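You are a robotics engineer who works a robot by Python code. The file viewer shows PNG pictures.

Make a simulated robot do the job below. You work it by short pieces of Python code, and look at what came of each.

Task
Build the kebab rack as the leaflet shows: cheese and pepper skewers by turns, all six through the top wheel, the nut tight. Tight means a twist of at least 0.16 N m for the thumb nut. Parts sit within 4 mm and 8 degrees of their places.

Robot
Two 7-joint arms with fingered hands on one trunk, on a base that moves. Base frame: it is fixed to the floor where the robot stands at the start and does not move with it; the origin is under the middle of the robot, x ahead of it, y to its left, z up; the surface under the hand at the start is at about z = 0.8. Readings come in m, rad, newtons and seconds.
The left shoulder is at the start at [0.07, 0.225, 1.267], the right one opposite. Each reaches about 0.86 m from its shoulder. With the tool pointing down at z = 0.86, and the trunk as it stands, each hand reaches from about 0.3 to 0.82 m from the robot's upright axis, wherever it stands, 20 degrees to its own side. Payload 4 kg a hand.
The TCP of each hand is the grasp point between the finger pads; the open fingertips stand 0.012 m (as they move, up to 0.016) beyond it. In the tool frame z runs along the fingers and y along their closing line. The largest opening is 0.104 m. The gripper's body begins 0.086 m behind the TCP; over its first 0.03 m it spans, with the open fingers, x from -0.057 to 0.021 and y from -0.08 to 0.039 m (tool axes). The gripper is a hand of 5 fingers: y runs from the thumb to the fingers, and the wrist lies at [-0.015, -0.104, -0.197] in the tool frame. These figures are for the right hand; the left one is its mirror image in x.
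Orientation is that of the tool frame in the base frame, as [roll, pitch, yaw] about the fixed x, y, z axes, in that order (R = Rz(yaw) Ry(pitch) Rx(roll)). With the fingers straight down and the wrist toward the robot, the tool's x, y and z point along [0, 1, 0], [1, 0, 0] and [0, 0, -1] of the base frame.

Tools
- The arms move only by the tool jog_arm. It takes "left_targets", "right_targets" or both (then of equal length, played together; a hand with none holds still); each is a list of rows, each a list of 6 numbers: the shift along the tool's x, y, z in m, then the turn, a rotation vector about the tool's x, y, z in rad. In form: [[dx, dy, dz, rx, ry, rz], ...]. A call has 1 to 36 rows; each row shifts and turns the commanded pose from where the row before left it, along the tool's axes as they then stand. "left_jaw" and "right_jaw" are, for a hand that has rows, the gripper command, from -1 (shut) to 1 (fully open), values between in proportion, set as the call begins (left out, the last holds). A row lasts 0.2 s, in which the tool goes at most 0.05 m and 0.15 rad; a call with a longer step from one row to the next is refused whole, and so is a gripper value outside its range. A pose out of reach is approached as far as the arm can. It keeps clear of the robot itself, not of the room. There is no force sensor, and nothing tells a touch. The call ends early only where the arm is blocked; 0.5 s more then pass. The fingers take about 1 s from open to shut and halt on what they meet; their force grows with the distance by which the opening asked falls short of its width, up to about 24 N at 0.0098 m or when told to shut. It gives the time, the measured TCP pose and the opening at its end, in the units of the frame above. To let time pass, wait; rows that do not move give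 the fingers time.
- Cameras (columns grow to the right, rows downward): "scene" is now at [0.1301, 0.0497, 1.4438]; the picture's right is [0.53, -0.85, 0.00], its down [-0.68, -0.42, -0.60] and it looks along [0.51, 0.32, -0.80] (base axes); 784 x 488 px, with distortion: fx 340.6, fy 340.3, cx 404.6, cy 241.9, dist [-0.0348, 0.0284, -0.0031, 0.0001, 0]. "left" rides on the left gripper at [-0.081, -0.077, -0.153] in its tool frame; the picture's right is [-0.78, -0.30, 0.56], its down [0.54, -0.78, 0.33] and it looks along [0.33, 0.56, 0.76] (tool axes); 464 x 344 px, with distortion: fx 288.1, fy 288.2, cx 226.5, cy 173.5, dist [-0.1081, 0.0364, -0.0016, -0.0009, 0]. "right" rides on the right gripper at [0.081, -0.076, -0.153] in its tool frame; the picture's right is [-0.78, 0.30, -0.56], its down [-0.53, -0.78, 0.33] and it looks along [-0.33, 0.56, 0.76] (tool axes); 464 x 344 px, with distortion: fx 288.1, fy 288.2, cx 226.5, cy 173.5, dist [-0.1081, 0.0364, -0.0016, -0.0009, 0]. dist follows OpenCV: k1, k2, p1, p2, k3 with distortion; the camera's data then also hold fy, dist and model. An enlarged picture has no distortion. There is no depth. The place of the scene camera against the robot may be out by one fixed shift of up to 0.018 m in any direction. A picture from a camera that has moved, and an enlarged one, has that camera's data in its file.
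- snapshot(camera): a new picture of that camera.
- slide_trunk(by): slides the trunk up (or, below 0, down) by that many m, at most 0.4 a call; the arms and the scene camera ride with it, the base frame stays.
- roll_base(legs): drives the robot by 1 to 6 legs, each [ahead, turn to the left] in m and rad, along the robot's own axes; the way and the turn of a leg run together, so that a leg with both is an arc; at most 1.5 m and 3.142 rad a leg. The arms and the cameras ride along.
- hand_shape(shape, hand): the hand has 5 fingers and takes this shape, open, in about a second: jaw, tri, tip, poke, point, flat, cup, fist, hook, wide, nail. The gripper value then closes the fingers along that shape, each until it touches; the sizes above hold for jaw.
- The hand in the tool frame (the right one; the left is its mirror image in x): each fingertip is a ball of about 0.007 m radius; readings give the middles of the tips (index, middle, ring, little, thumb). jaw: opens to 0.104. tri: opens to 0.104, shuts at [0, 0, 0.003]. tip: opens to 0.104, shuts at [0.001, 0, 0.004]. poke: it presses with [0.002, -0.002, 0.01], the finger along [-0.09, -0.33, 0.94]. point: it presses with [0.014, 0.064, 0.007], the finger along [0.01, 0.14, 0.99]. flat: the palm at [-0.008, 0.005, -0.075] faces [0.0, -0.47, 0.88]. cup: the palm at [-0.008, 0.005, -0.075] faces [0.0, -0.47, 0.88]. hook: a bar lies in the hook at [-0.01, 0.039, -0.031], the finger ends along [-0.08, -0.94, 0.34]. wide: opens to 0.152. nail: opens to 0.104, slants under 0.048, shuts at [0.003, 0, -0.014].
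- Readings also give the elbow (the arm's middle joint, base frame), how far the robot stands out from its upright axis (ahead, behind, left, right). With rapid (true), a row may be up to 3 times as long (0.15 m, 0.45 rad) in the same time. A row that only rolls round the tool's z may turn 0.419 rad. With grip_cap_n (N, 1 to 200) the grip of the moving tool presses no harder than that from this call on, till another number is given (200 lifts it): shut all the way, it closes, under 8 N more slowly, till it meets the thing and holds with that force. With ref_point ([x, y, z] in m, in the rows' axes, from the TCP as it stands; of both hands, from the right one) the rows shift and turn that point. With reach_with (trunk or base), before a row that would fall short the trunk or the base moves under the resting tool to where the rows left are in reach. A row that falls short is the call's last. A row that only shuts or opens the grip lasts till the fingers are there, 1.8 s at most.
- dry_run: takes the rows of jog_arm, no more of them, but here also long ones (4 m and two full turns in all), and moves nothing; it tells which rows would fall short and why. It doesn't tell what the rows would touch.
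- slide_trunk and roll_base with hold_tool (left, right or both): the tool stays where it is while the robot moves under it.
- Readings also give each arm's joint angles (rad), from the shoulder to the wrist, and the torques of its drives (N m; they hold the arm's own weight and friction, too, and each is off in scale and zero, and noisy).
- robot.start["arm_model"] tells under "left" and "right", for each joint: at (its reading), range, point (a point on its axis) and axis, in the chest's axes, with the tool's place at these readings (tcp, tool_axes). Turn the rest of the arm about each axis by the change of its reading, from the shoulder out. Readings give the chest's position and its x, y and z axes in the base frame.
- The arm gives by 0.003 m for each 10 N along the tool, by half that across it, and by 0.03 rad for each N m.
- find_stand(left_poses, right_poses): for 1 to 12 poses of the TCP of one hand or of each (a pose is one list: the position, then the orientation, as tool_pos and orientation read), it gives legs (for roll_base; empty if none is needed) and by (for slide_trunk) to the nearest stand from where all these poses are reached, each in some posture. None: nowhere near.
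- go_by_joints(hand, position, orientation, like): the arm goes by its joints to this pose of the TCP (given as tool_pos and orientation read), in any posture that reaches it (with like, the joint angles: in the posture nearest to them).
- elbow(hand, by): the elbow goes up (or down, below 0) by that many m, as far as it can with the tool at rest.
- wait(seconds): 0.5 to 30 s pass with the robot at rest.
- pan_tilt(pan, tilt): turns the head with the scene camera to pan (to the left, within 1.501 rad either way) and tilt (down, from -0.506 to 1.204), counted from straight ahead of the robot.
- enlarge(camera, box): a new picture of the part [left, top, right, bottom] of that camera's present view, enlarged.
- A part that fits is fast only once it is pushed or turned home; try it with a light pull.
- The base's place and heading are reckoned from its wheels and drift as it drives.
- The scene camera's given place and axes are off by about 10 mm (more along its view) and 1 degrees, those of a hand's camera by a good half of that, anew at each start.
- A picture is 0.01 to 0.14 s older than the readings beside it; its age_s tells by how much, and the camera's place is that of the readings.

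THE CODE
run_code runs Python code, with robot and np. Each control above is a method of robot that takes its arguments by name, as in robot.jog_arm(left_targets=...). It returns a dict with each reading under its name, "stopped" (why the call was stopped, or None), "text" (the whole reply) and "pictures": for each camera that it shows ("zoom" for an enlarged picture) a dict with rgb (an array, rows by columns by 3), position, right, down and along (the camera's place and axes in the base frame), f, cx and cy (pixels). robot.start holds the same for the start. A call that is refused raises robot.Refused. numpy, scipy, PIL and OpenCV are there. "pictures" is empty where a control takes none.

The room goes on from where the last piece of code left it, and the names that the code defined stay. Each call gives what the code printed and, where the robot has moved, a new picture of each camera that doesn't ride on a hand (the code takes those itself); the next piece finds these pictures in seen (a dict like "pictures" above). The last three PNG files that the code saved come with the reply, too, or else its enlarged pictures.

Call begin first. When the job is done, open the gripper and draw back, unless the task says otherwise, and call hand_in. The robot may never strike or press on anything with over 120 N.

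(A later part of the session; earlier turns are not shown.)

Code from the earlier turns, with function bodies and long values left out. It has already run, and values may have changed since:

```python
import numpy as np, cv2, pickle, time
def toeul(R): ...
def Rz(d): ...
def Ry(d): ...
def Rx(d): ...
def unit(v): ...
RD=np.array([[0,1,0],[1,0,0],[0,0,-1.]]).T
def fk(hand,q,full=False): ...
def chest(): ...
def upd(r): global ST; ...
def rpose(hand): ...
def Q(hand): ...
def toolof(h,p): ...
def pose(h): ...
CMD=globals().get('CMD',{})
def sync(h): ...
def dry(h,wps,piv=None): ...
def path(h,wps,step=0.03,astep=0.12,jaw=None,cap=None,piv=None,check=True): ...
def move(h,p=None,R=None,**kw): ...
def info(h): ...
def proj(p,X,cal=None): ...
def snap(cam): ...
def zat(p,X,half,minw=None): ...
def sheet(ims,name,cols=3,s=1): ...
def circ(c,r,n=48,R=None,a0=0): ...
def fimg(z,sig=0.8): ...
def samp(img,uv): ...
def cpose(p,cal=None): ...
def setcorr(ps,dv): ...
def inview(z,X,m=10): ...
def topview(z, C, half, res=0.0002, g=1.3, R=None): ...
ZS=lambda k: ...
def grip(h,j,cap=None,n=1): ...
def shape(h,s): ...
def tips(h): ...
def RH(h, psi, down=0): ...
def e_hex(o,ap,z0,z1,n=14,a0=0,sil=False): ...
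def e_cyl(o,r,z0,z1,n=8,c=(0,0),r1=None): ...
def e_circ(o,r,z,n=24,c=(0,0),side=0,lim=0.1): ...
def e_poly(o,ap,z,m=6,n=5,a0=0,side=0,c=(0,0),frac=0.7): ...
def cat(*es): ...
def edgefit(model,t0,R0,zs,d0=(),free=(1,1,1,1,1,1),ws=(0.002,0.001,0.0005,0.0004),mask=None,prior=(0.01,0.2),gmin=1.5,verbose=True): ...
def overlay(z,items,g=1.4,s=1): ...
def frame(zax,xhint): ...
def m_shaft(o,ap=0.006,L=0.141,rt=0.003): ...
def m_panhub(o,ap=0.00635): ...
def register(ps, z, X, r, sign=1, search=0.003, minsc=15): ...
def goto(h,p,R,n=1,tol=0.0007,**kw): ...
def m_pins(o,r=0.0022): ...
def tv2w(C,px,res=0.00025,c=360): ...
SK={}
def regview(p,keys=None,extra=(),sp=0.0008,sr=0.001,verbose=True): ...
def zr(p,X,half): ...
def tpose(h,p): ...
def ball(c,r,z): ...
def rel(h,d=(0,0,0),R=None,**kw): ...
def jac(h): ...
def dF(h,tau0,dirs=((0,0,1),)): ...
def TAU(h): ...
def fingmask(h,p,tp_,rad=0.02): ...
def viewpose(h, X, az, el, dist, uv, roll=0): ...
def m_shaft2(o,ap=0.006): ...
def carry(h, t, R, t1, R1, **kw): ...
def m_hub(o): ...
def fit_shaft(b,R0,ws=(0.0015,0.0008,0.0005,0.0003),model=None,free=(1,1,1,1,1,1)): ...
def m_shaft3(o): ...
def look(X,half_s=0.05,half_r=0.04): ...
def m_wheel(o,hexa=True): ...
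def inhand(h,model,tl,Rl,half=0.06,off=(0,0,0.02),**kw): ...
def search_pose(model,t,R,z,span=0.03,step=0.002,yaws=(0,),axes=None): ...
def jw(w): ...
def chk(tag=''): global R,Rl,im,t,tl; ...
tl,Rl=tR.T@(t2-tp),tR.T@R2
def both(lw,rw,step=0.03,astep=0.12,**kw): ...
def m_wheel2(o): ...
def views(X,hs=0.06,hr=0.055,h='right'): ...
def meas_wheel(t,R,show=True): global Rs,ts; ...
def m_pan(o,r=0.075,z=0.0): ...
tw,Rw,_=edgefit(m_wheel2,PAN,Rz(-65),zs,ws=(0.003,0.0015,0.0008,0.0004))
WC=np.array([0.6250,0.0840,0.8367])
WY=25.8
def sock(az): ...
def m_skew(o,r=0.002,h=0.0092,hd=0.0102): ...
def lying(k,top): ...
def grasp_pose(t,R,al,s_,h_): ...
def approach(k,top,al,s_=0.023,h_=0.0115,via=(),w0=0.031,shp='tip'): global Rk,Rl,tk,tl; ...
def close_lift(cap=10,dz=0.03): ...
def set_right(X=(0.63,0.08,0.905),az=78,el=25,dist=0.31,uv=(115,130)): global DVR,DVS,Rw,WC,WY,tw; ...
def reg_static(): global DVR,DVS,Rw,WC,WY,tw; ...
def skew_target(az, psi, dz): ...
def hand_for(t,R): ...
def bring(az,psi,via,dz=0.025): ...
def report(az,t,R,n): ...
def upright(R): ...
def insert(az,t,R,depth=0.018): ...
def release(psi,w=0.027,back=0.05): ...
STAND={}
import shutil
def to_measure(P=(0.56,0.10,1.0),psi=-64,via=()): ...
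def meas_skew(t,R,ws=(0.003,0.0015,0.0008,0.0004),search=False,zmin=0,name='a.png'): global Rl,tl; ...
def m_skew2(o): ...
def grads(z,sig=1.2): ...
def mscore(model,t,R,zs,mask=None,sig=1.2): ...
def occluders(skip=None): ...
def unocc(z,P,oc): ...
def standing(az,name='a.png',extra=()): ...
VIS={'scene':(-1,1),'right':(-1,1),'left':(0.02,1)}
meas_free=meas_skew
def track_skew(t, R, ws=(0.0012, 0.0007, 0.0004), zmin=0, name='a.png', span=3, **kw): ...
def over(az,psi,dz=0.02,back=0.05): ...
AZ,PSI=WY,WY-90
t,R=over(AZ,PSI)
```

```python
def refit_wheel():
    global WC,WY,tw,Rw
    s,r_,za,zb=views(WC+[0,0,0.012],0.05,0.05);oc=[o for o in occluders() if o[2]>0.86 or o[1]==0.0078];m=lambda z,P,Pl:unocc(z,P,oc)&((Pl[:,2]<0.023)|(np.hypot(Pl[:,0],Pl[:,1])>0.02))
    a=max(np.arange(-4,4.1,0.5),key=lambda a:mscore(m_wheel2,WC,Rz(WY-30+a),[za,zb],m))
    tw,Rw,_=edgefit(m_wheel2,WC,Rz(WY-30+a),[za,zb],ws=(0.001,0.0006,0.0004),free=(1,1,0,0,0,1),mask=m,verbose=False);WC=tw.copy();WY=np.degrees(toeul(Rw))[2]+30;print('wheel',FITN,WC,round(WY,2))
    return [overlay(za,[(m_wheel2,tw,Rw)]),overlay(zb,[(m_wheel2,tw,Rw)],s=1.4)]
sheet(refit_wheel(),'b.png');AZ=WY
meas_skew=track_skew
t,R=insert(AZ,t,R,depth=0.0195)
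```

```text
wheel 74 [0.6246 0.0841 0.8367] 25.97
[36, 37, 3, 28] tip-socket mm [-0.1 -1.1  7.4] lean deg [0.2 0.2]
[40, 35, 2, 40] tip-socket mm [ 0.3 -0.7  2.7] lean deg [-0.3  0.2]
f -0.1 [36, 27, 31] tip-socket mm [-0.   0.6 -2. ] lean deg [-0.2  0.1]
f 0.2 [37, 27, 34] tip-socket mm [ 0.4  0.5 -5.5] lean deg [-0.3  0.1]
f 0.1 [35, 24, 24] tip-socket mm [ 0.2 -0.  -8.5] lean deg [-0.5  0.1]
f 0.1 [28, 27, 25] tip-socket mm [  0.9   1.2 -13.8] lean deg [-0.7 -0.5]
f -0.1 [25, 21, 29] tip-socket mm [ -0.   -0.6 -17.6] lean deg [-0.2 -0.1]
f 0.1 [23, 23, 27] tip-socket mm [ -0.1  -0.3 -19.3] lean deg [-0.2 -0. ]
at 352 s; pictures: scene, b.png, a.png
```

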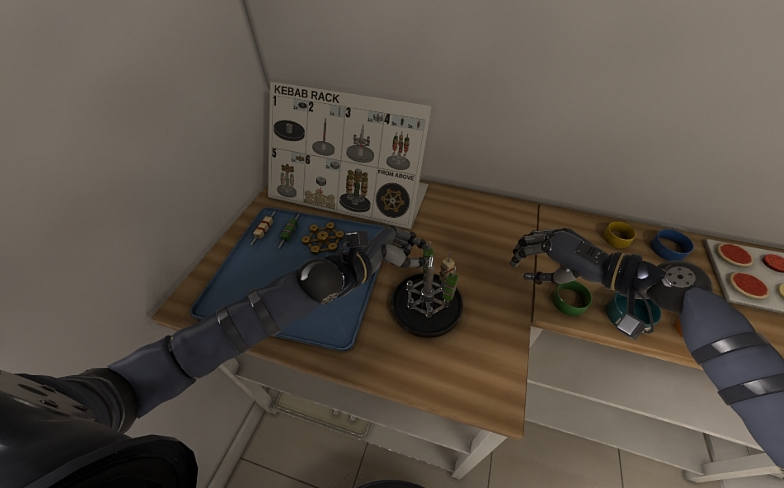

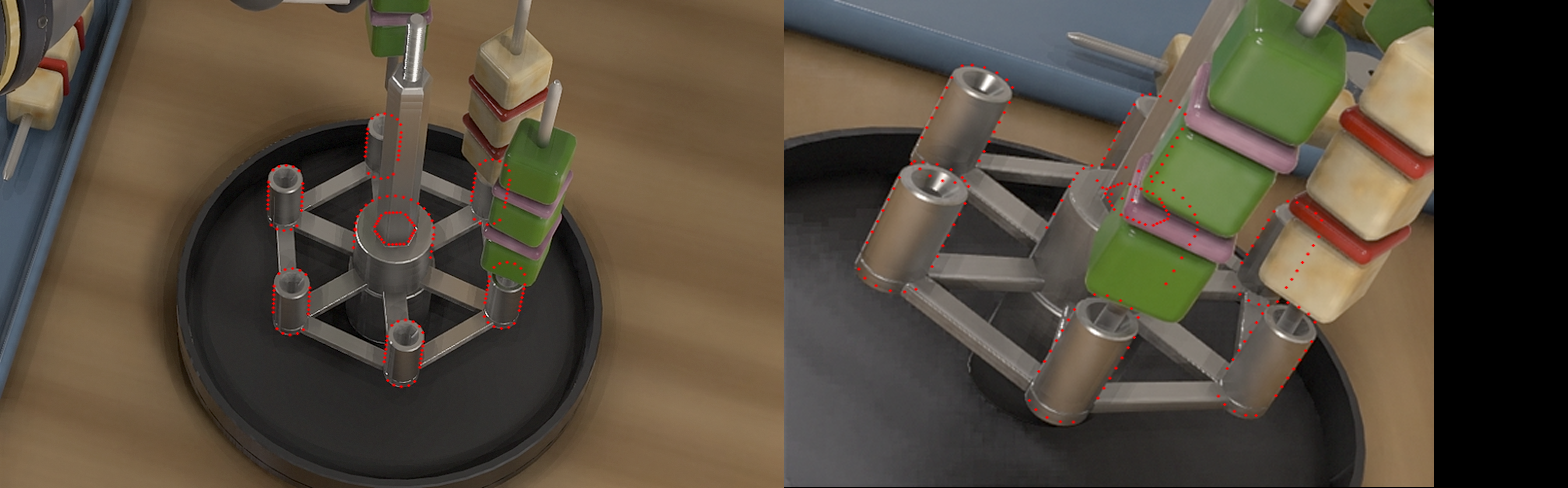

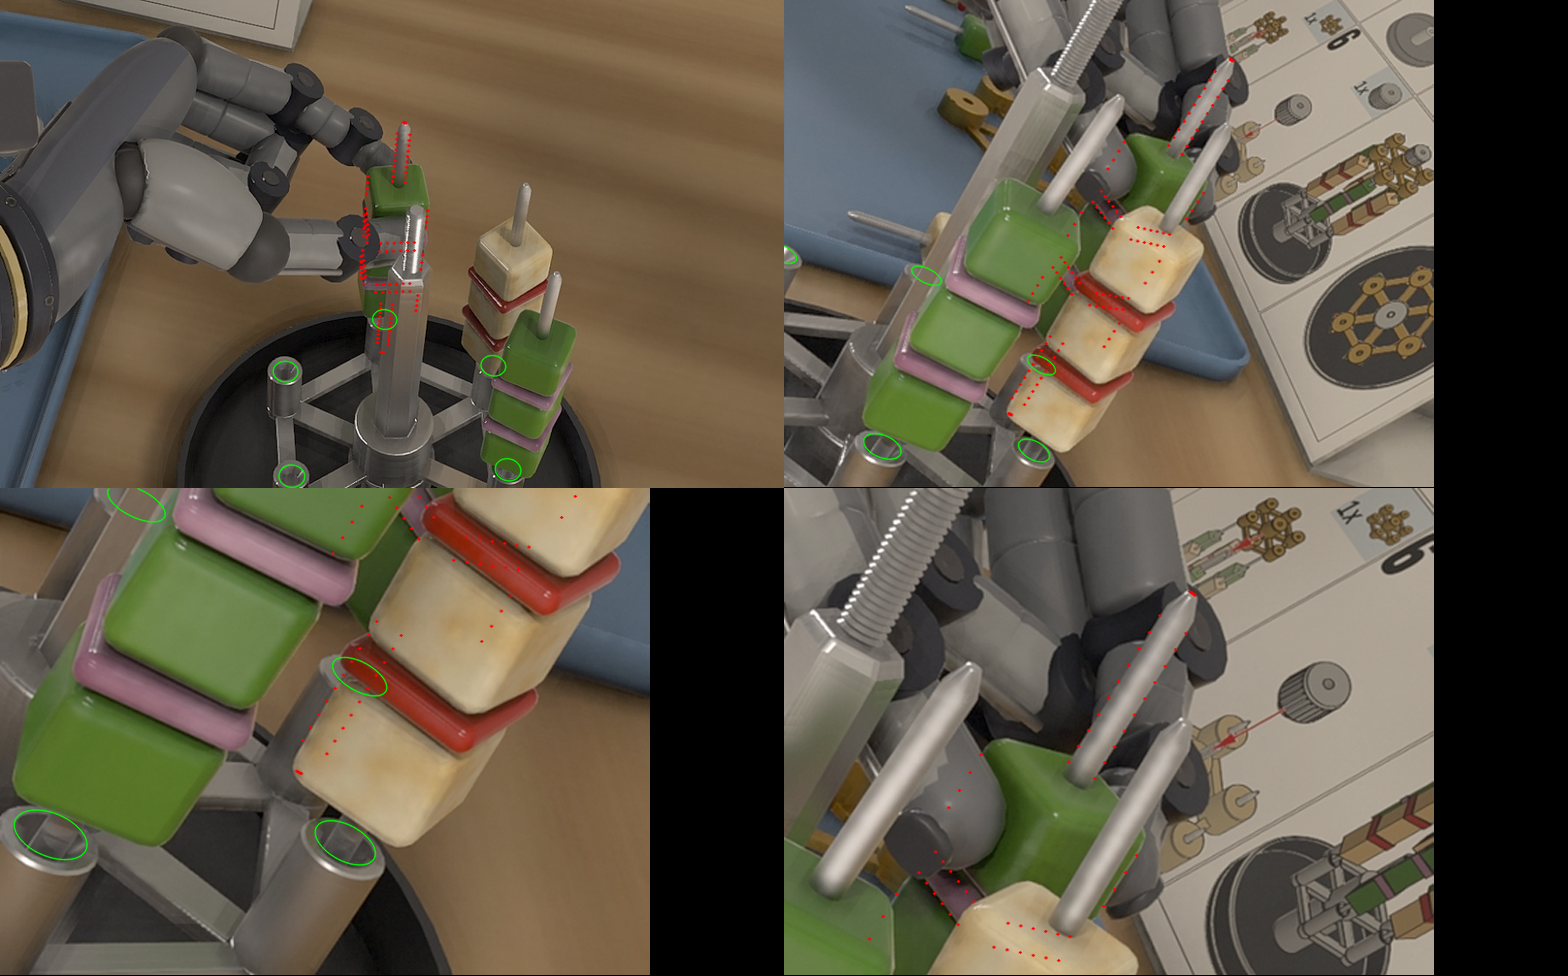

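```python
release(PSI);l_=snap('left');standing(AZ,'b.png')
tk,Rk=lying('c2',-1);tg,Rg,G=grasp_pose(tk,Rk,10,0.002,0.0165);yl=-unit([Rg[0,1],Rg[1,1],0])
sync('left');path('left',[([0.64,0.24,0.97],Rz(-75)@RD@Ry(25)),(tg+yl*0.010+[0,0,0.06],Rg)]);grip('left',jw(0.04))
goto('left',tg+yl*0.010+[0,0,0.018],Rg,step=0.012,n=0)
p=snap('left');tp,tR=toolof('left',p);z=zat(p,G,0.05)
sc,t,R=search_pose(m_skew,tk,Rk,z,0.004,0.0005);t,R,_=edgefit(m_skew,t,R,[z],free=(0,1,1,0,0,0),ws=(0.001,0.0006,0.0004),verbose=False);print(sc,FITN,(t-tk)*1000)
tl,Rl=tR.T@(t-tp),tR.T@R;T=(Rl.T@(tips('left')[[0,4]]-tl).T).T;print(T*1000);im0=overlay(z,[(m_skew,t,R)],s=1.5)
sync('left');rel('left',R@[0.0065-T[0,0]+0.008,-0.0168-T[0,1],0]);tau0=TAU('left')
for i in range(4):
    rel('left',[0,0,-0.002]);f=dF('left',tau0)[0];print(round(f,1))
    if f>1.5: break
p=snap('left');tp,tR=toolof('left',p);z=zat(p,G,0.05);print((R.T@((tp+tips('left')[[0,4]]@tR.T)-t).T).T*1000)
sheet([im0,overlay(z,[(m_skew,t,R)],s=1.5)],'a.png')
```

```text
az 26 66 tip-socket [  0.7   0.8 -20.9] top off [ 0.3 -3.7] roll -0.0
0.7047330302314254 37 [-0.7988 -1.2251  0.    ]
[[ 23.8937 -15.403    1.9377]
 [ 25.7127  39.1024   2.6773]]
0.1
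0.5
3.5
[[  8.9096 -16.9524   2.7991]
 [ 10.761   37.5515   3.5758]]
at 367 s; pictures: scene, b.png, a.png
```

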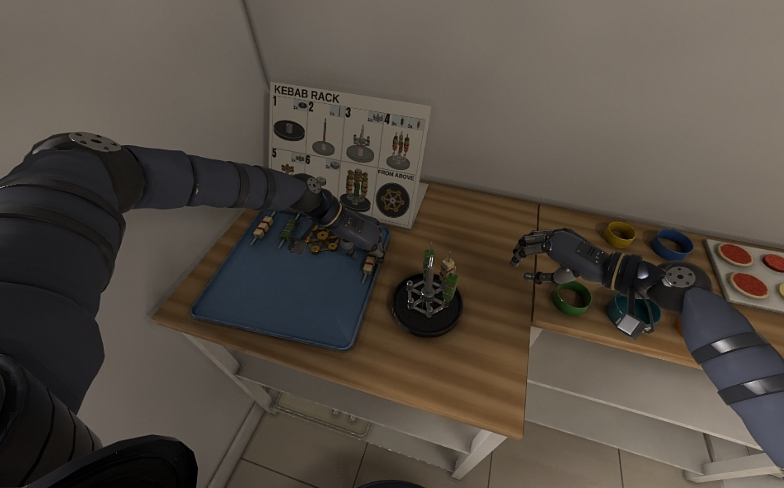

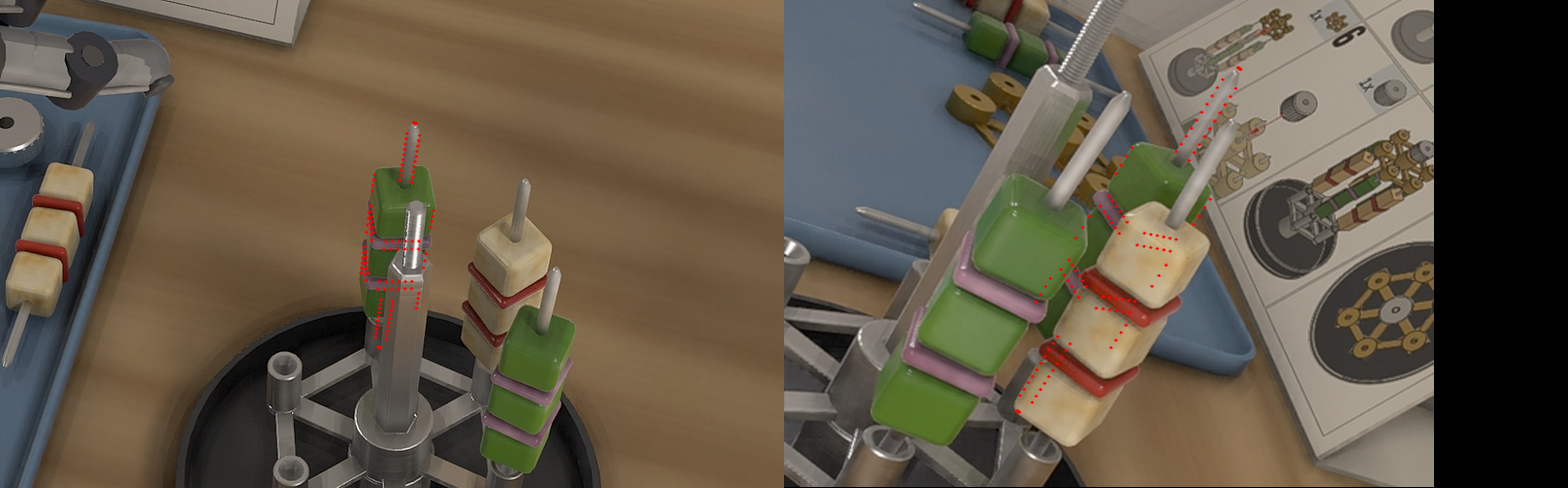

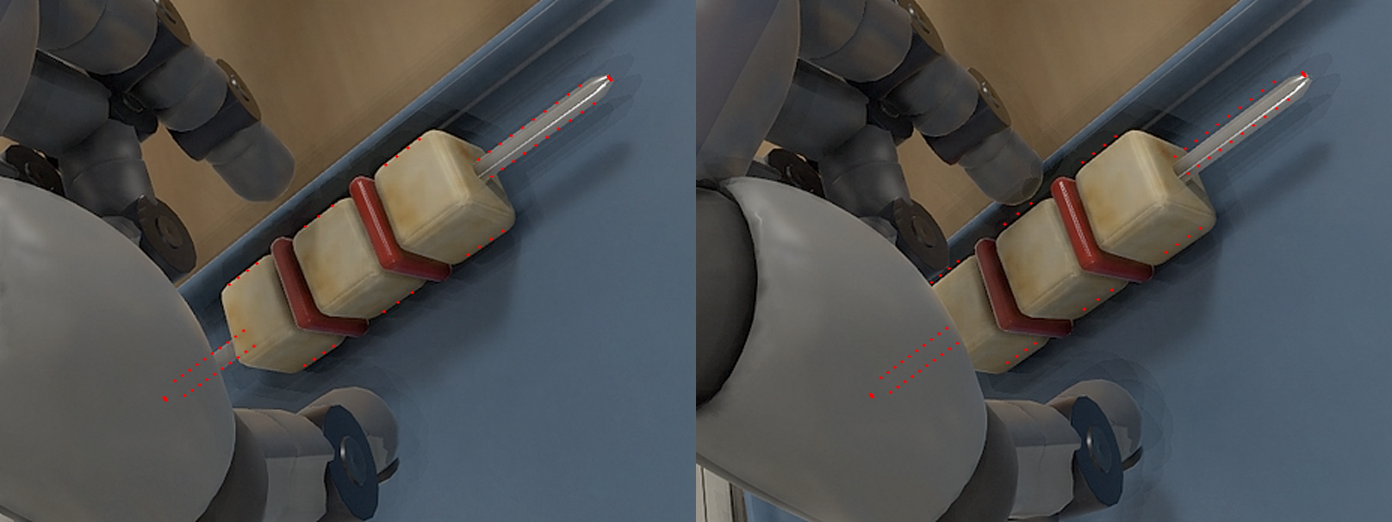

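```python
rel('left',yl*0.002+[0,0,0.0008]);rel('left',yl*0.003+[0,0,-0.002],step=0.002);print(dF('left',tau0))
rel('left',yl*0.003+[0,0,-0.003],step=0.002);print(dF('left',tau0))
rel('left',yl*0.006+[0,0,-0.001],step=0.002);print(dF('left',tau0))
rel('left',-yl*0.002+[0,0,0.025],step=0.01)
p=snap('left');z=zat(p,G,0.06);s=snap('scene');regview(s,['pan','tb4','tb5','nut']);z2=zr(s,G,0.06)
sc,t,R=search_pose(m_skew2,tk+yl*0.010,Rk,z,0.010,0.001);print(sc,t-tk)
best=max(((mscore(m_skew2,t+R[:,1]*dy*0.001,R@Rx(a),[z]),dy,a) for dy in np.arange(-4,4.1,0.5) for a in np.arange(-12,12.1,1)));print(best)
t,R,_=edgefit(m_skew2,t+R[:,1]*best[1]*0.001,R@Rx(best[2]),[z],free=(0,1,1,1,0,0),ws=(0.001,0.0006,0.0004));print(t,R[:,2]);SK['c2']=(t,R)
sheet([overlay(z,[(m_skew2,t,R)],s=1.4),overlay(z2,[(m_skew2,t,R)])],'a.png')
```

```text
[0.985]
[0.9275]
[1.0482]
reg scene ['tb4'] [ 0.06 -0.19 -0.07 -0.22 -0.01 -0.16] cost 0.1
0.6859065107206651 [-0.005   0.0098  0.    ]
(np.float64(90.77355361851029), np.float64(-0.5), np.float64(-1.0))
edgefit [('left', 102, 60, 0.15)]
[0.6727 0.2561 0.8127] [-0.9837 -0.1797  0.    ]
at 372 s; pictures: scene, a.png
```

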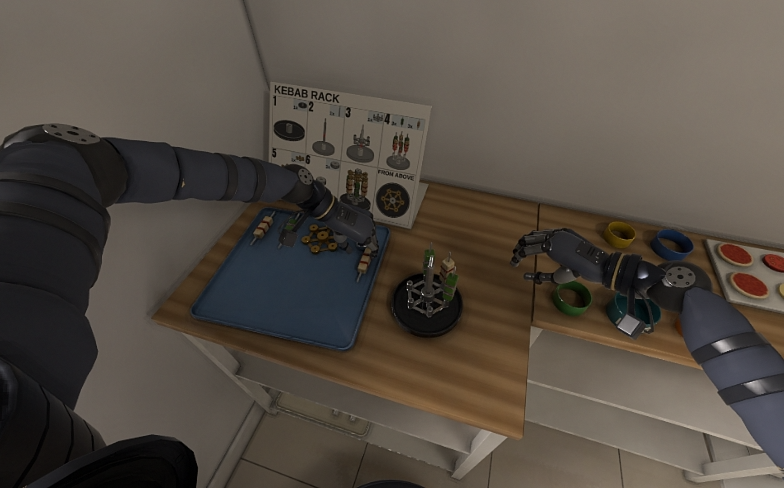

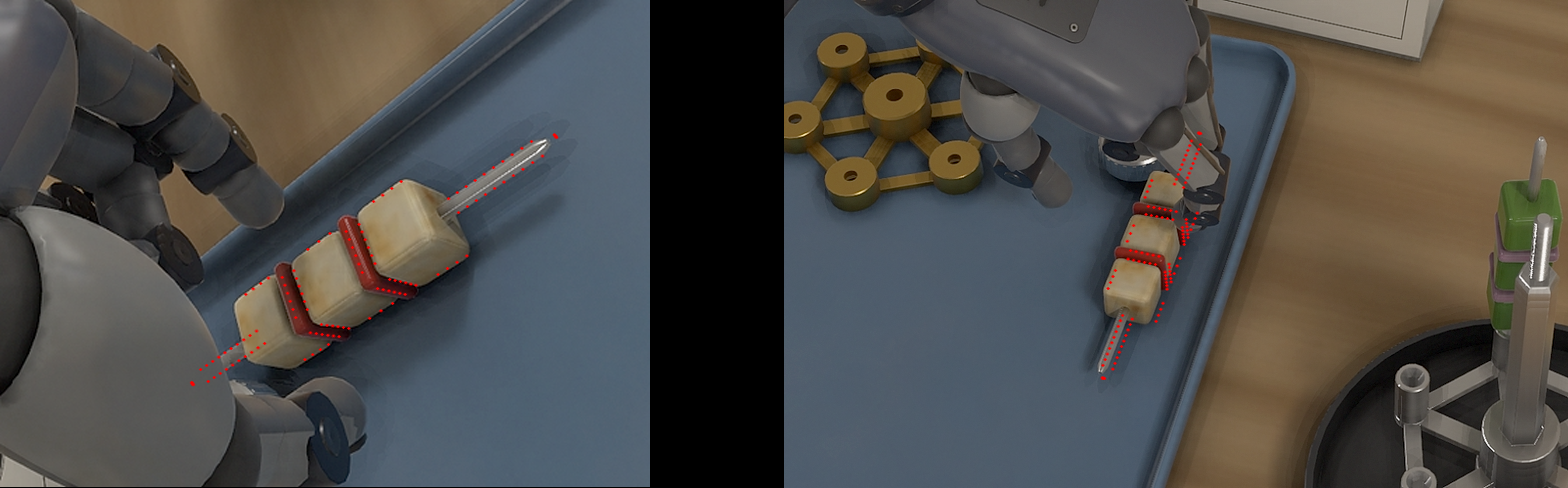

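```python
approach('c2',-1,25,h_=0.012,w0=0.029)
```

```text
hover 0.6 28 [1.8 1.3 0. ]
down f 0.4 28 tips in skewer frame [[2.2, -20.8, 22.8], [3.8, 21.8, 23.8]]
left pos [0.6519 0.2531 0.8189] err mm [1.52 0.56 1.09] deg [ 0.21  0.3  -0.18] w 0.0282 elbow [0.3498, 0.4541, 1.2025] q [ 1.26  1.04 -1.98  1.51 -0.76  0.28  1.3 ] chest [0.11, -0.0512, 1.2665] out [0.637, 0.27, 0.573, 0.458]
at 377 s; pictures: scene, a.png
```

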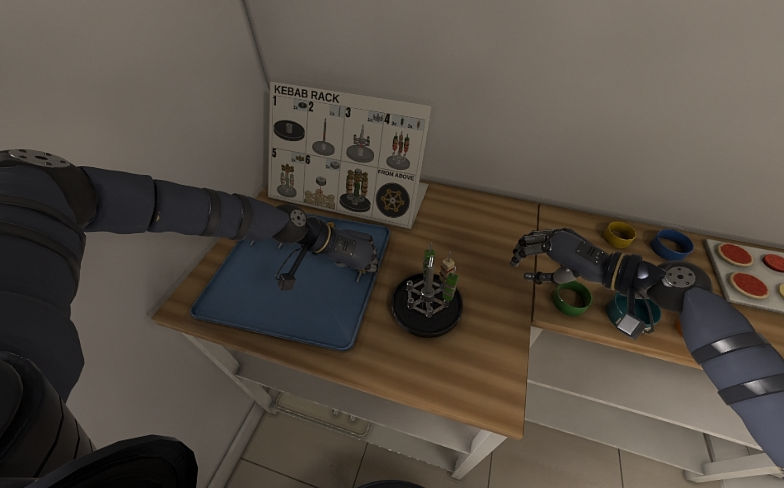

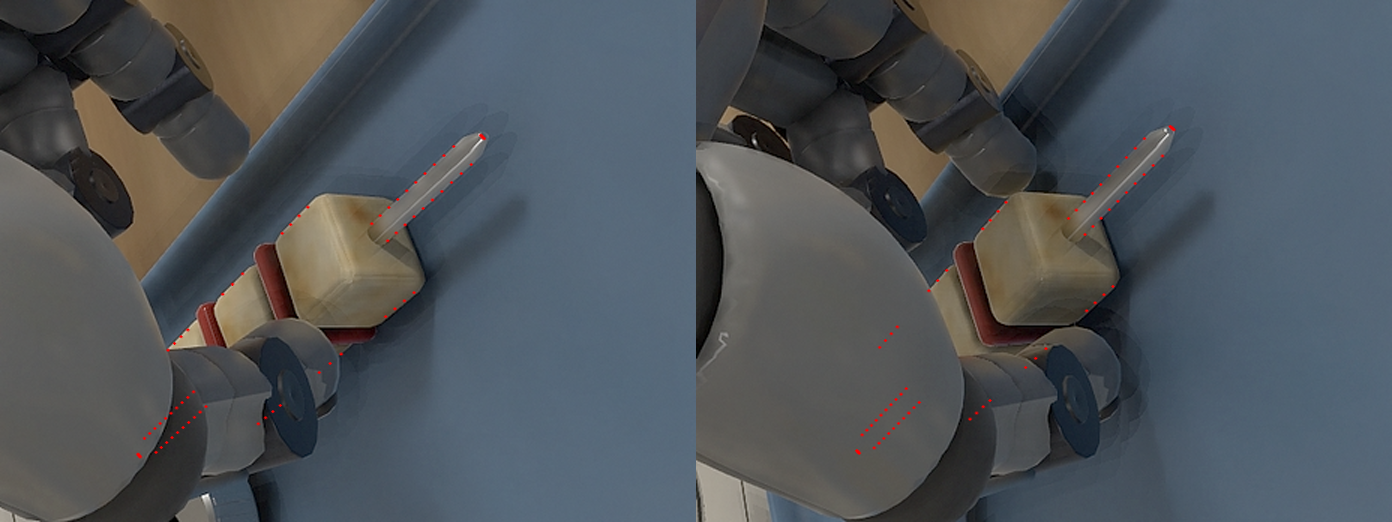

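```python
rel('left',[0,0,-0.001]);close_lift();shutil.copy('a.png','c.png')
def to_measure(P=(0.56,0.10,1.0),psi=-64,via=()):
    p1,Rh=hand_for(np.array(P),Rz(psi+180));sync('left');tp,tR=CMD['left']
    path('left',[(tp+[0,0,0.05],None)]+list(via)+[(p1,Rh)],step=0.025,astep=0.11);info('left')
    tp,tR=pose('left');t,R,n=meas_free(tp+tR@tl,tR@Rl,search=True);print(n,t,np.degrees(R[:2,2]).round(1));return t,R
t,R=to_measure((0.565,0.125,0.965),via=[([0.60,0.24,0.98],RH('left',-85,55))])
```

```text
width 0.019 0.019 [[-1.0, 14.9, 2.4], [0.0, -15.3, 1.5]]
Traceback (most recent call last):
  File "code89", line 6, in <module>
    t,R=to_measure((0.565,0.125,0.965),via=[([0.60,0.24,0.98],RH('left',-85,55))])
        ~~~~~~~~~~^^^^^^^^^^^^^^^^^^^^^^^^^^^^^^^^^^^^^^^^^^^^^^^^^^^^^^^^^^^^^^^^
  File "code89", line 4, in to_measure
    path('left',[(tp+[0,0,0.05],None)]+list(via)+[(p1,Rh)],step=0.025,astep=0.11);info('left')
    ~~~~^^^^^^^^^^^^^^^^^^^^^^^^^^^^^^^^^^^^^^^^^^^^^^^^^^^^^^^^^^^^^^^^^^^^^^^^^
RuntimeError: dry run: left hand would fall short: row 8, 9, 10 (row 8: the arm would meet the robot's body; short by 0.02 m and 0.105 rad; another posture of the arm reaches the last pose; with reach_with the robot looks for a place from which the rows are in reach)
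left fingertips at the last pose, as now bent (base frame): [[0.575, 0.133, 0.989], [0.535, 0.18, 1.005], [0.527, 0.191, 0.994], [0.522, 0.2, 0.985], [0.548, 0.121, 0.988]]
at 380 s; pictures: scene, a.png, c.png
```

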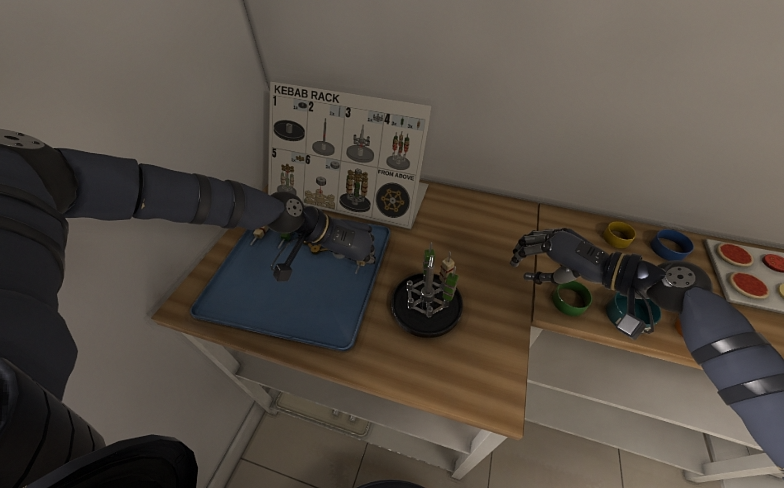

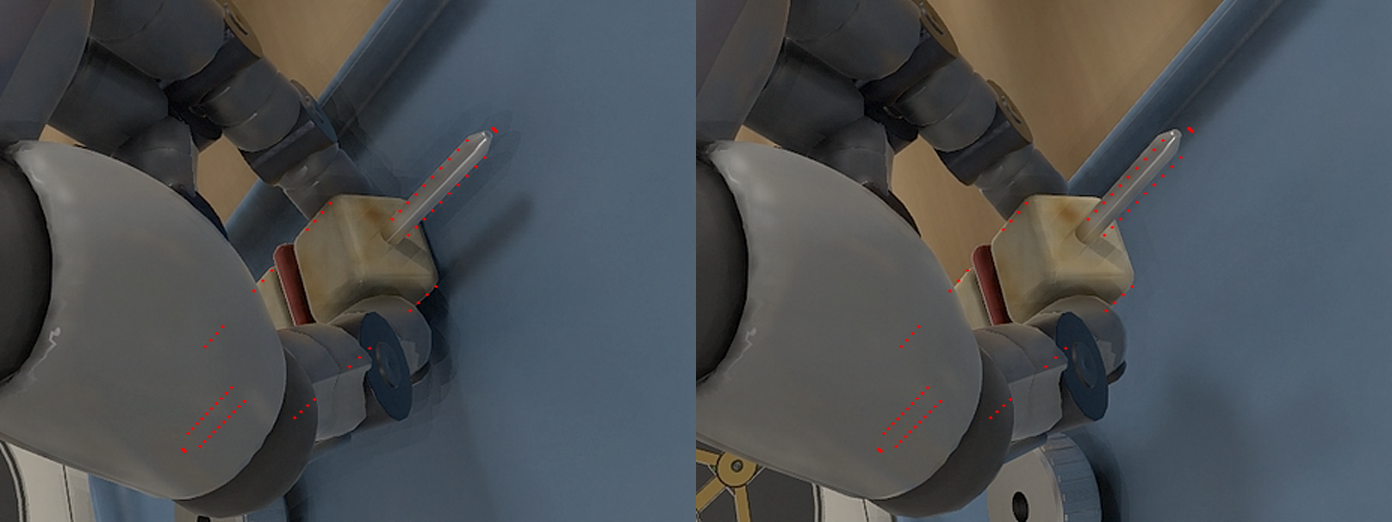

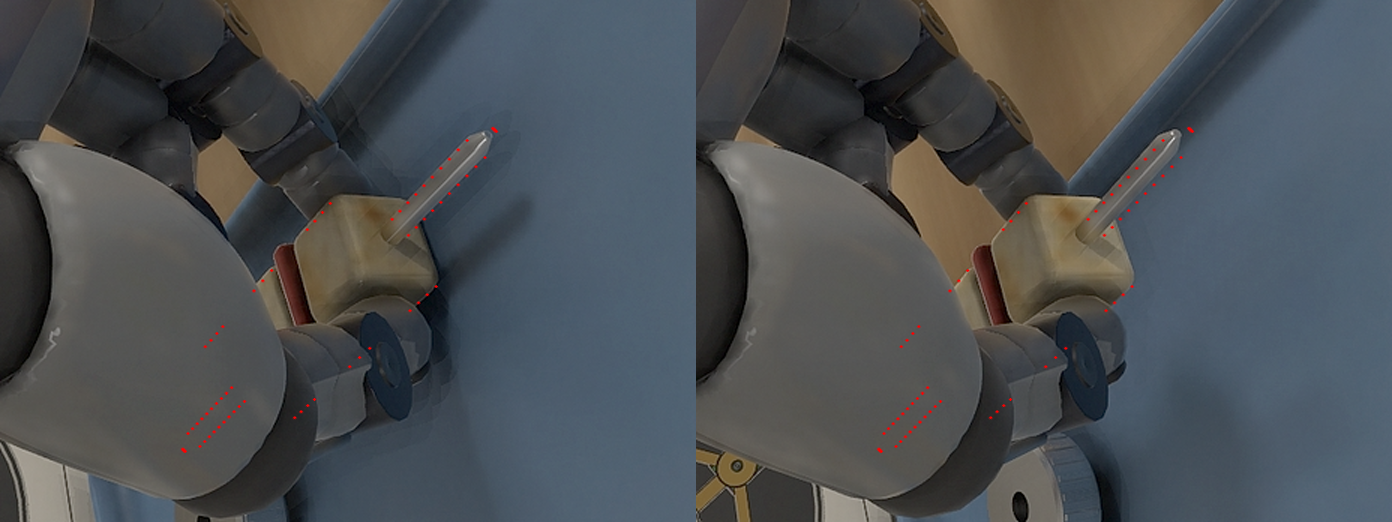

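```python
sync('left');path('left',[([0.63,0.27,0.97],None)],step=0.02);info('left')
upd(robot.elbow(hand='left',by=-0.17));sync('left');info('left')
p1,Rh=hand_for(np.array((0.565,0.125,0.965)),Rz(-64+180));t1,R1=skew_target(WY+180,WY-90,-0.02);p2,Rh2=hand_for(t1,R1)
print(dry('left',[([0.60,0.24,0.98],RH('left',-85,55)),(p1,Rh),(p2+[0,0,0.05],Rh2),(p2,Rh2)]))
```

```text
left pos [0.628  0.2686 0.9695] err mm [-1.97 -1.39 -0.54] deg [-0.08 -0.18  0.11] w 0.019 elbow [0.2866, 0.4857, 1.2719] q [ 1.78  1.3  -2.16  1.84 -1.12  0.51  1.78] chest [0.1105, -0.0508, 1.2623] out [0.637, 0.27, 0.609, 0.459]
left pos [0.6293 0.2695 0.9671] err mm [0. 0. 0.] deg [0. 0. 0.] w 0.0189 elbow [0.2479, 0.4519, 1.0966] q [ 0.3   1.01 -0.25  1.83 -1.69  1.12  1.92] chest [0.1094, -0.0506, 1.265] out [0.637, 0.27, 0.58, 0.458]
left hand would fall short: row 7, 8, 9, 10, 11 (row 7: the arm would meet the robot's body; short by 0.02 m and 0.105 rad; another posture of the arm reaches the last pose; with reach_with the robot looks for a place from which the rows are in reach)
left fingertips at the last pose, as now bent (base frame): [[0.597, 0.074, 0.93], [0.557, 0.121, 0.946], [0.55, 0.133, 0.935], [0.545, 0.141, 0.926], [0.57, 0.063, 0.929]]
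at 385 s; pictures: scene
```

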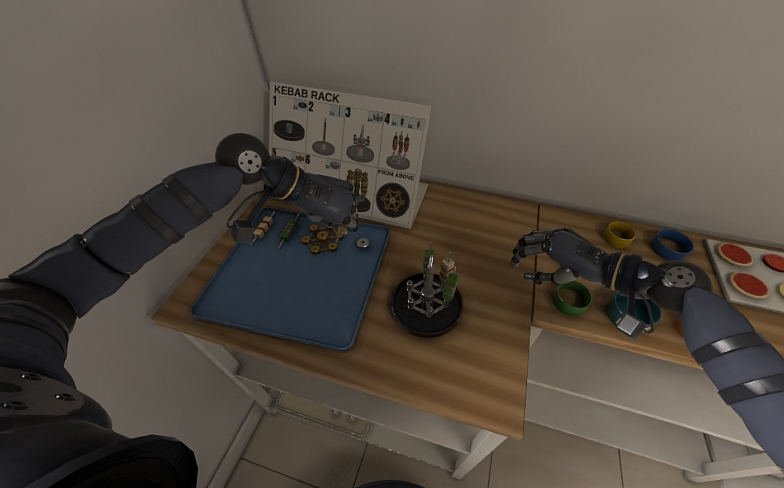

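```python
def unflip(h,dry_only=False):
    q=Q(h).copy();q[5]=0.15*np.sign(q[5]);cp,cR=chest();p,R=fk(h,q);p=cp+cR@p;R=cR@R
    print('straight pose',p,R[:,2])
    if dry_only: return
    sync(h);move(h,p,R);q=Q(h).copy();q2=q.copy();q2[4]-=np.pi*np.sign(q[4]);q2[5]*=-1;q2[6]-=np.pi*np.sign(q[6]);print(q,q2)
    print(np.array([cp+fk(h,q*(1-s)+q2*s)[0] for s in np.linspace(0,1,5)]))
    p,R=rpose(h);upd(robot.go_by_joints(hand=h,position=[float(x) for x in p],orientation=[float(x) for x in toeul(R)],like=[float(x) for x in q2]));sync(h);info(h)
unflip('left',True)
```

```text
straight pose [0.7509 0.2847 1.1356] [ 0.9372  0.0777 -0.3399]
at 385 s; pictures: none, as the robot has not moved
```

```python
unflip('left')
p1,Rh=hand_for(np.array((0.565,0.125,0.965)),Rz(-64+180))
path('left',[([0.62,0.22,1.06],RH('left',-64,25)),(p1+[0,0.02,0.03],Rh),(p1,Rh)],step=0.025,astep=0.11);info('left')
tp,tR=pose('left');t,R,n=meas_free(tp+tR@tl,tR@Rl,search=True);print(n,t,np.degrees(R[:2,2]).round(1))
```

```text
straight pose [0.7509 0.2847 1.1356] [ 0.9372  0.0777 -0.3399]
[ 0.241  0.73   0.035  1.845 -1.761  0.456  1.775] [ 0.241   0.73    0.035   1.845   1.3806 -0.456  -1.3666]
[[0.7486 0.2839 1.1394]
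 [0.7434 0.2882 1.2137]
 [0.7511 0.3365 1.2245]
 [0.7614 0.3446 1.1755]
 [0.7486 0.2839 1.1396]]
left pos [0.7492 0.2842 1.1394] err mm [0. 0. 0.] deg [0. 0. 0.] w 0.0177 elbow [0.2511, 0.4622, 1.1216] q [ 0.33  1.09 -0.34  1.84  1.36 -0.07 -1.06] chest [0.1092, -0.0507, 1.2648] out [0.657, 0.27, 0.591, 0.458]
left pos [0.5629 0.1313 0.9886] err mm [ 0.6   0.77 -0.93] deg [ 0.41 -0.26 -0.11] w 0.0176 elbow [0.0947, 0.2529, 0.9572] q [-0.33  0.23  0.18  2.27  0.83 -0.83  0.76] chest [0.1097, -0.05, 1.2671] out [0.637, 0.27, 0.366, 0.457]
[45, 73, 25] [0.5647 0.1273 0.9636] [0.2 1.6]
at 398 s; pictures: scene, a.png
```

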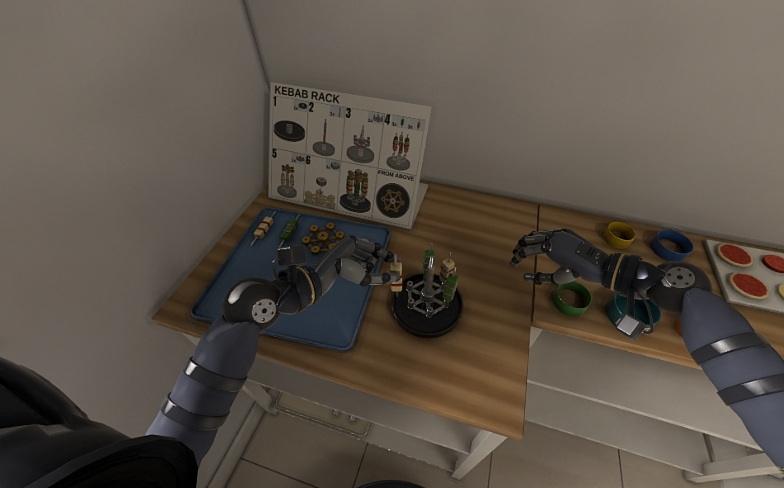

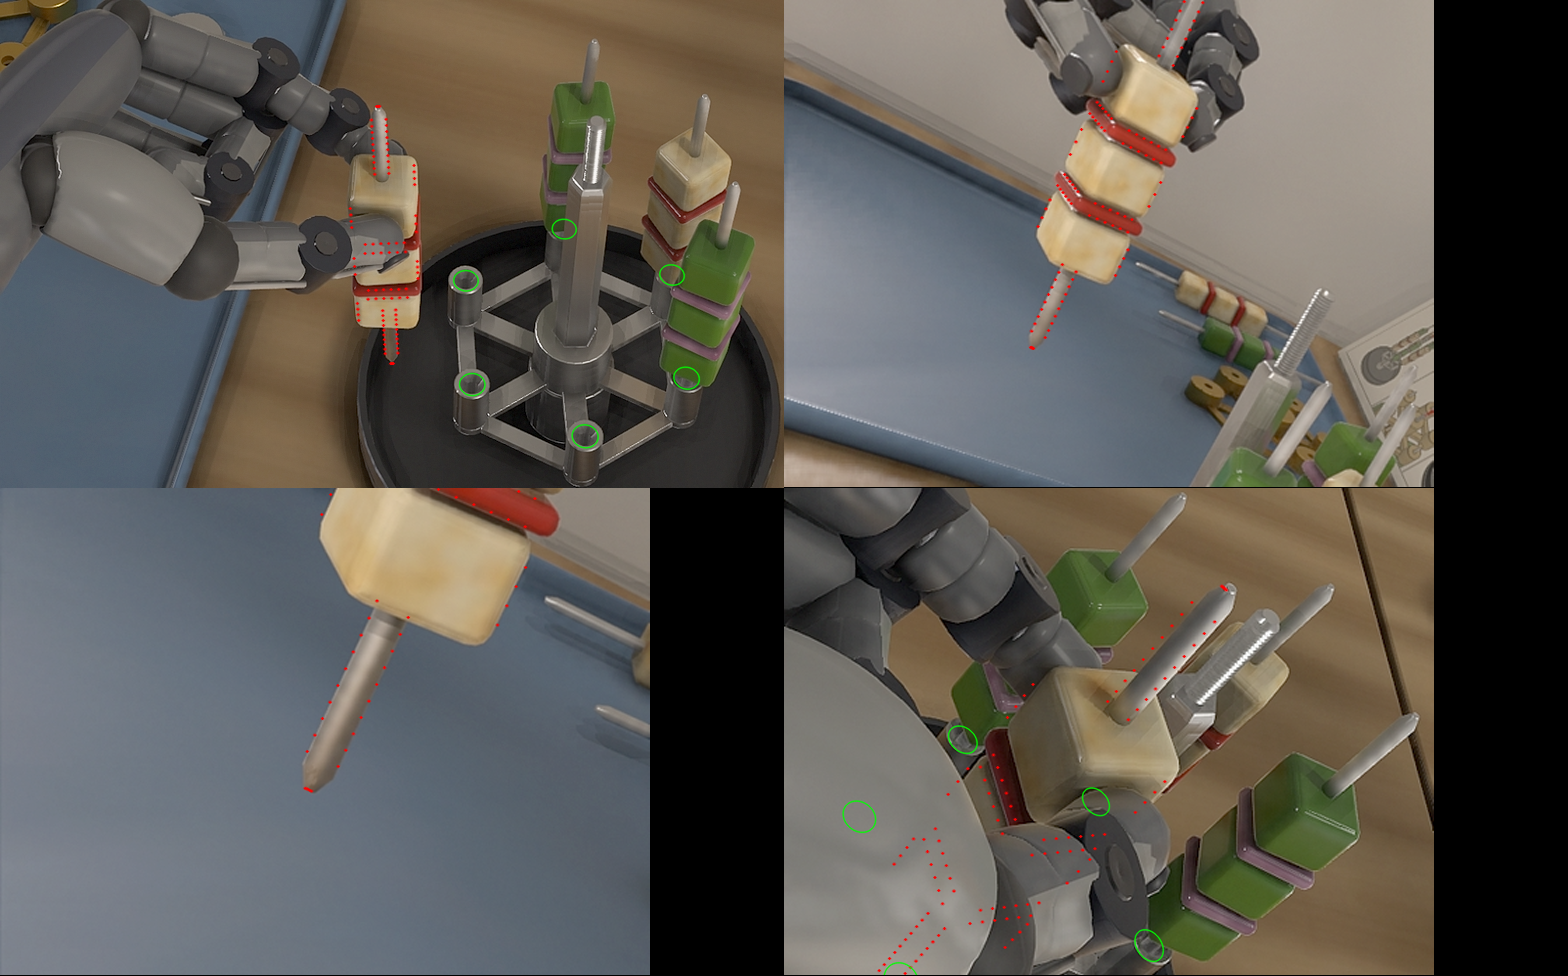

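```python
refit_wheel();AZ,PSI=WY+180,WY-90
t,R=over(AZ,PSI)
if np.linalg.norm((t-sock(AZ))[:2])<0.003: t,R=insert(AZ,t,R,depth=0.0195)
```

```text
wheel 89 [0.6245 0.0841 0.8367] 26.0
left pos [0.5843 0.069  0.9699] err mm [-0.65  0.12  1.1 ] deg [-0.4   0.25 -0.26] w 0.0176 elbow [0.1187, 0.2451, 0.9503] q [-0.26  0.22 -0.08  2.21  0.52 -0.74  0.96] chest [0.1097, -0.0505, 1.2668] out [0.637, 0.27, 0.356, 0.458]
[47, 51, 26, 35] tip-socket mm [-1.3 -1.7 20.7] lean deg [0.2 0.4]
[45, 55, 29, 38] tip-socket mm [0.9 0.8 6.9] lean deg [-0.2 -0.4]
[45, 14, 17, 18] tip-socket mm [1.8 2.9 3.3] lean deg [-0.3 -1.5]
[28, 33, 12, 16] tip-socket mm [-0.2  0.7  2.3] lean deg [ 0.2 -0.4]
f 1.5 [31, 21, 17, 24] tip-socket mm [ 1.  -0.8 -0.3] lean deg [-0.4 -0.1]
f 4.7 [35, 22, 14, 24] tip-socket mm [ 0.1 -1.4 -1.7] lean deg [-0.5 -0. ]
resistance
at 403 s; pictures: scene, a.png
```

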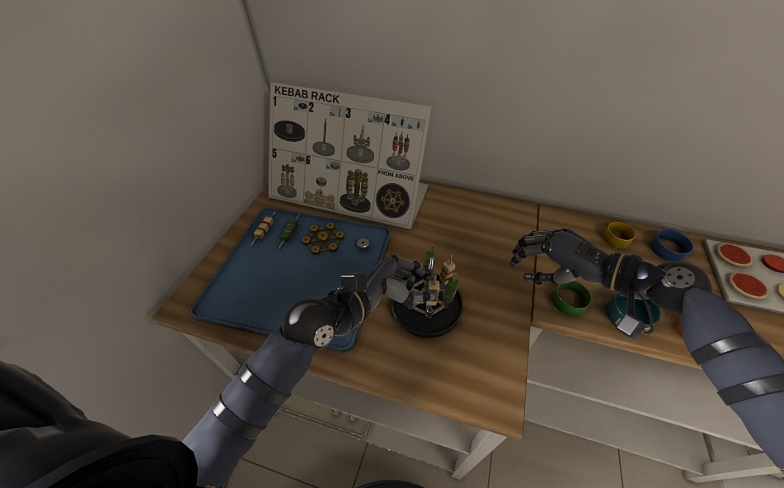

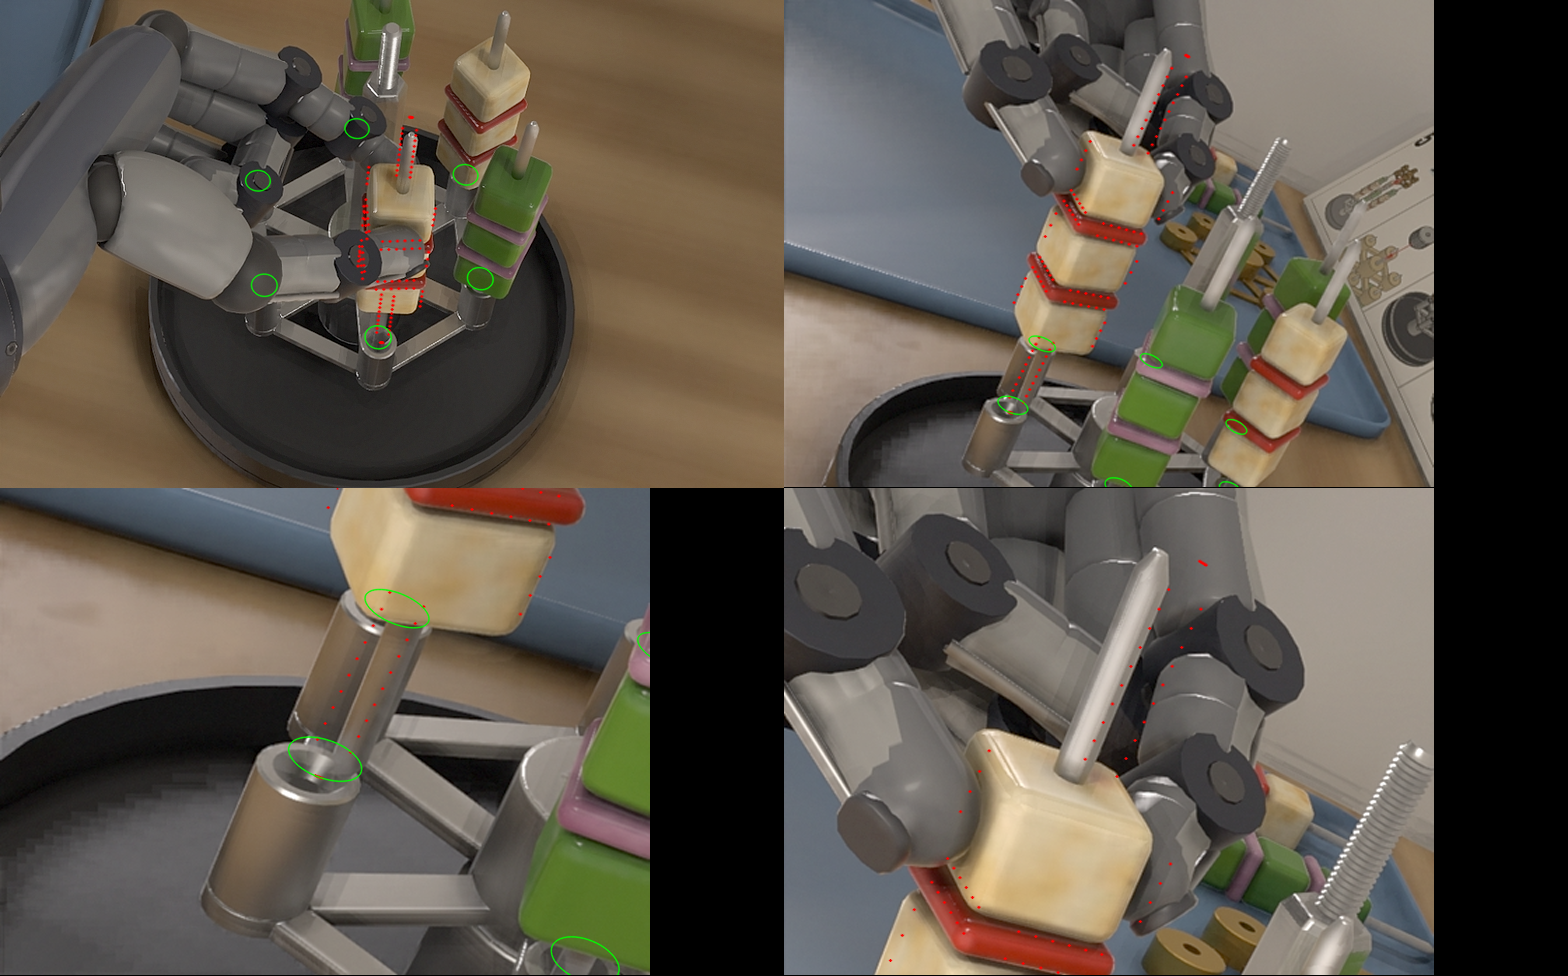

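```python
rel('left',[0,0,0.008],step=0.004);print(dF('left',tau0),ST['left_width'],tips('left')[[0,4]])
tp,tR=pose('left');t,R,n=meas_free(tp+tR@tl,tR@Rl,search=True,zmin=0.862);report(AZ,t,R,n)
l_=snap('left');sheet([zat(l_,tp+tR@[0,0.02,0],0.05)]+refit_wheel(),'b.png',2)
```

```text
[-4.0744] 0.0181 [[-0.0013  0.0135  0.0029]
 [ 0.0002 -0.0163  0.0017]]
[38, 61, 30, 24] tip-socket mm [-1.3 -1.   2.7] lean deg [-0.6 -0.6]
wheel 72 [0.6246 0.0839 0.8367] 25.95
at 404 s; pictures: scene, a.png, b.png
```

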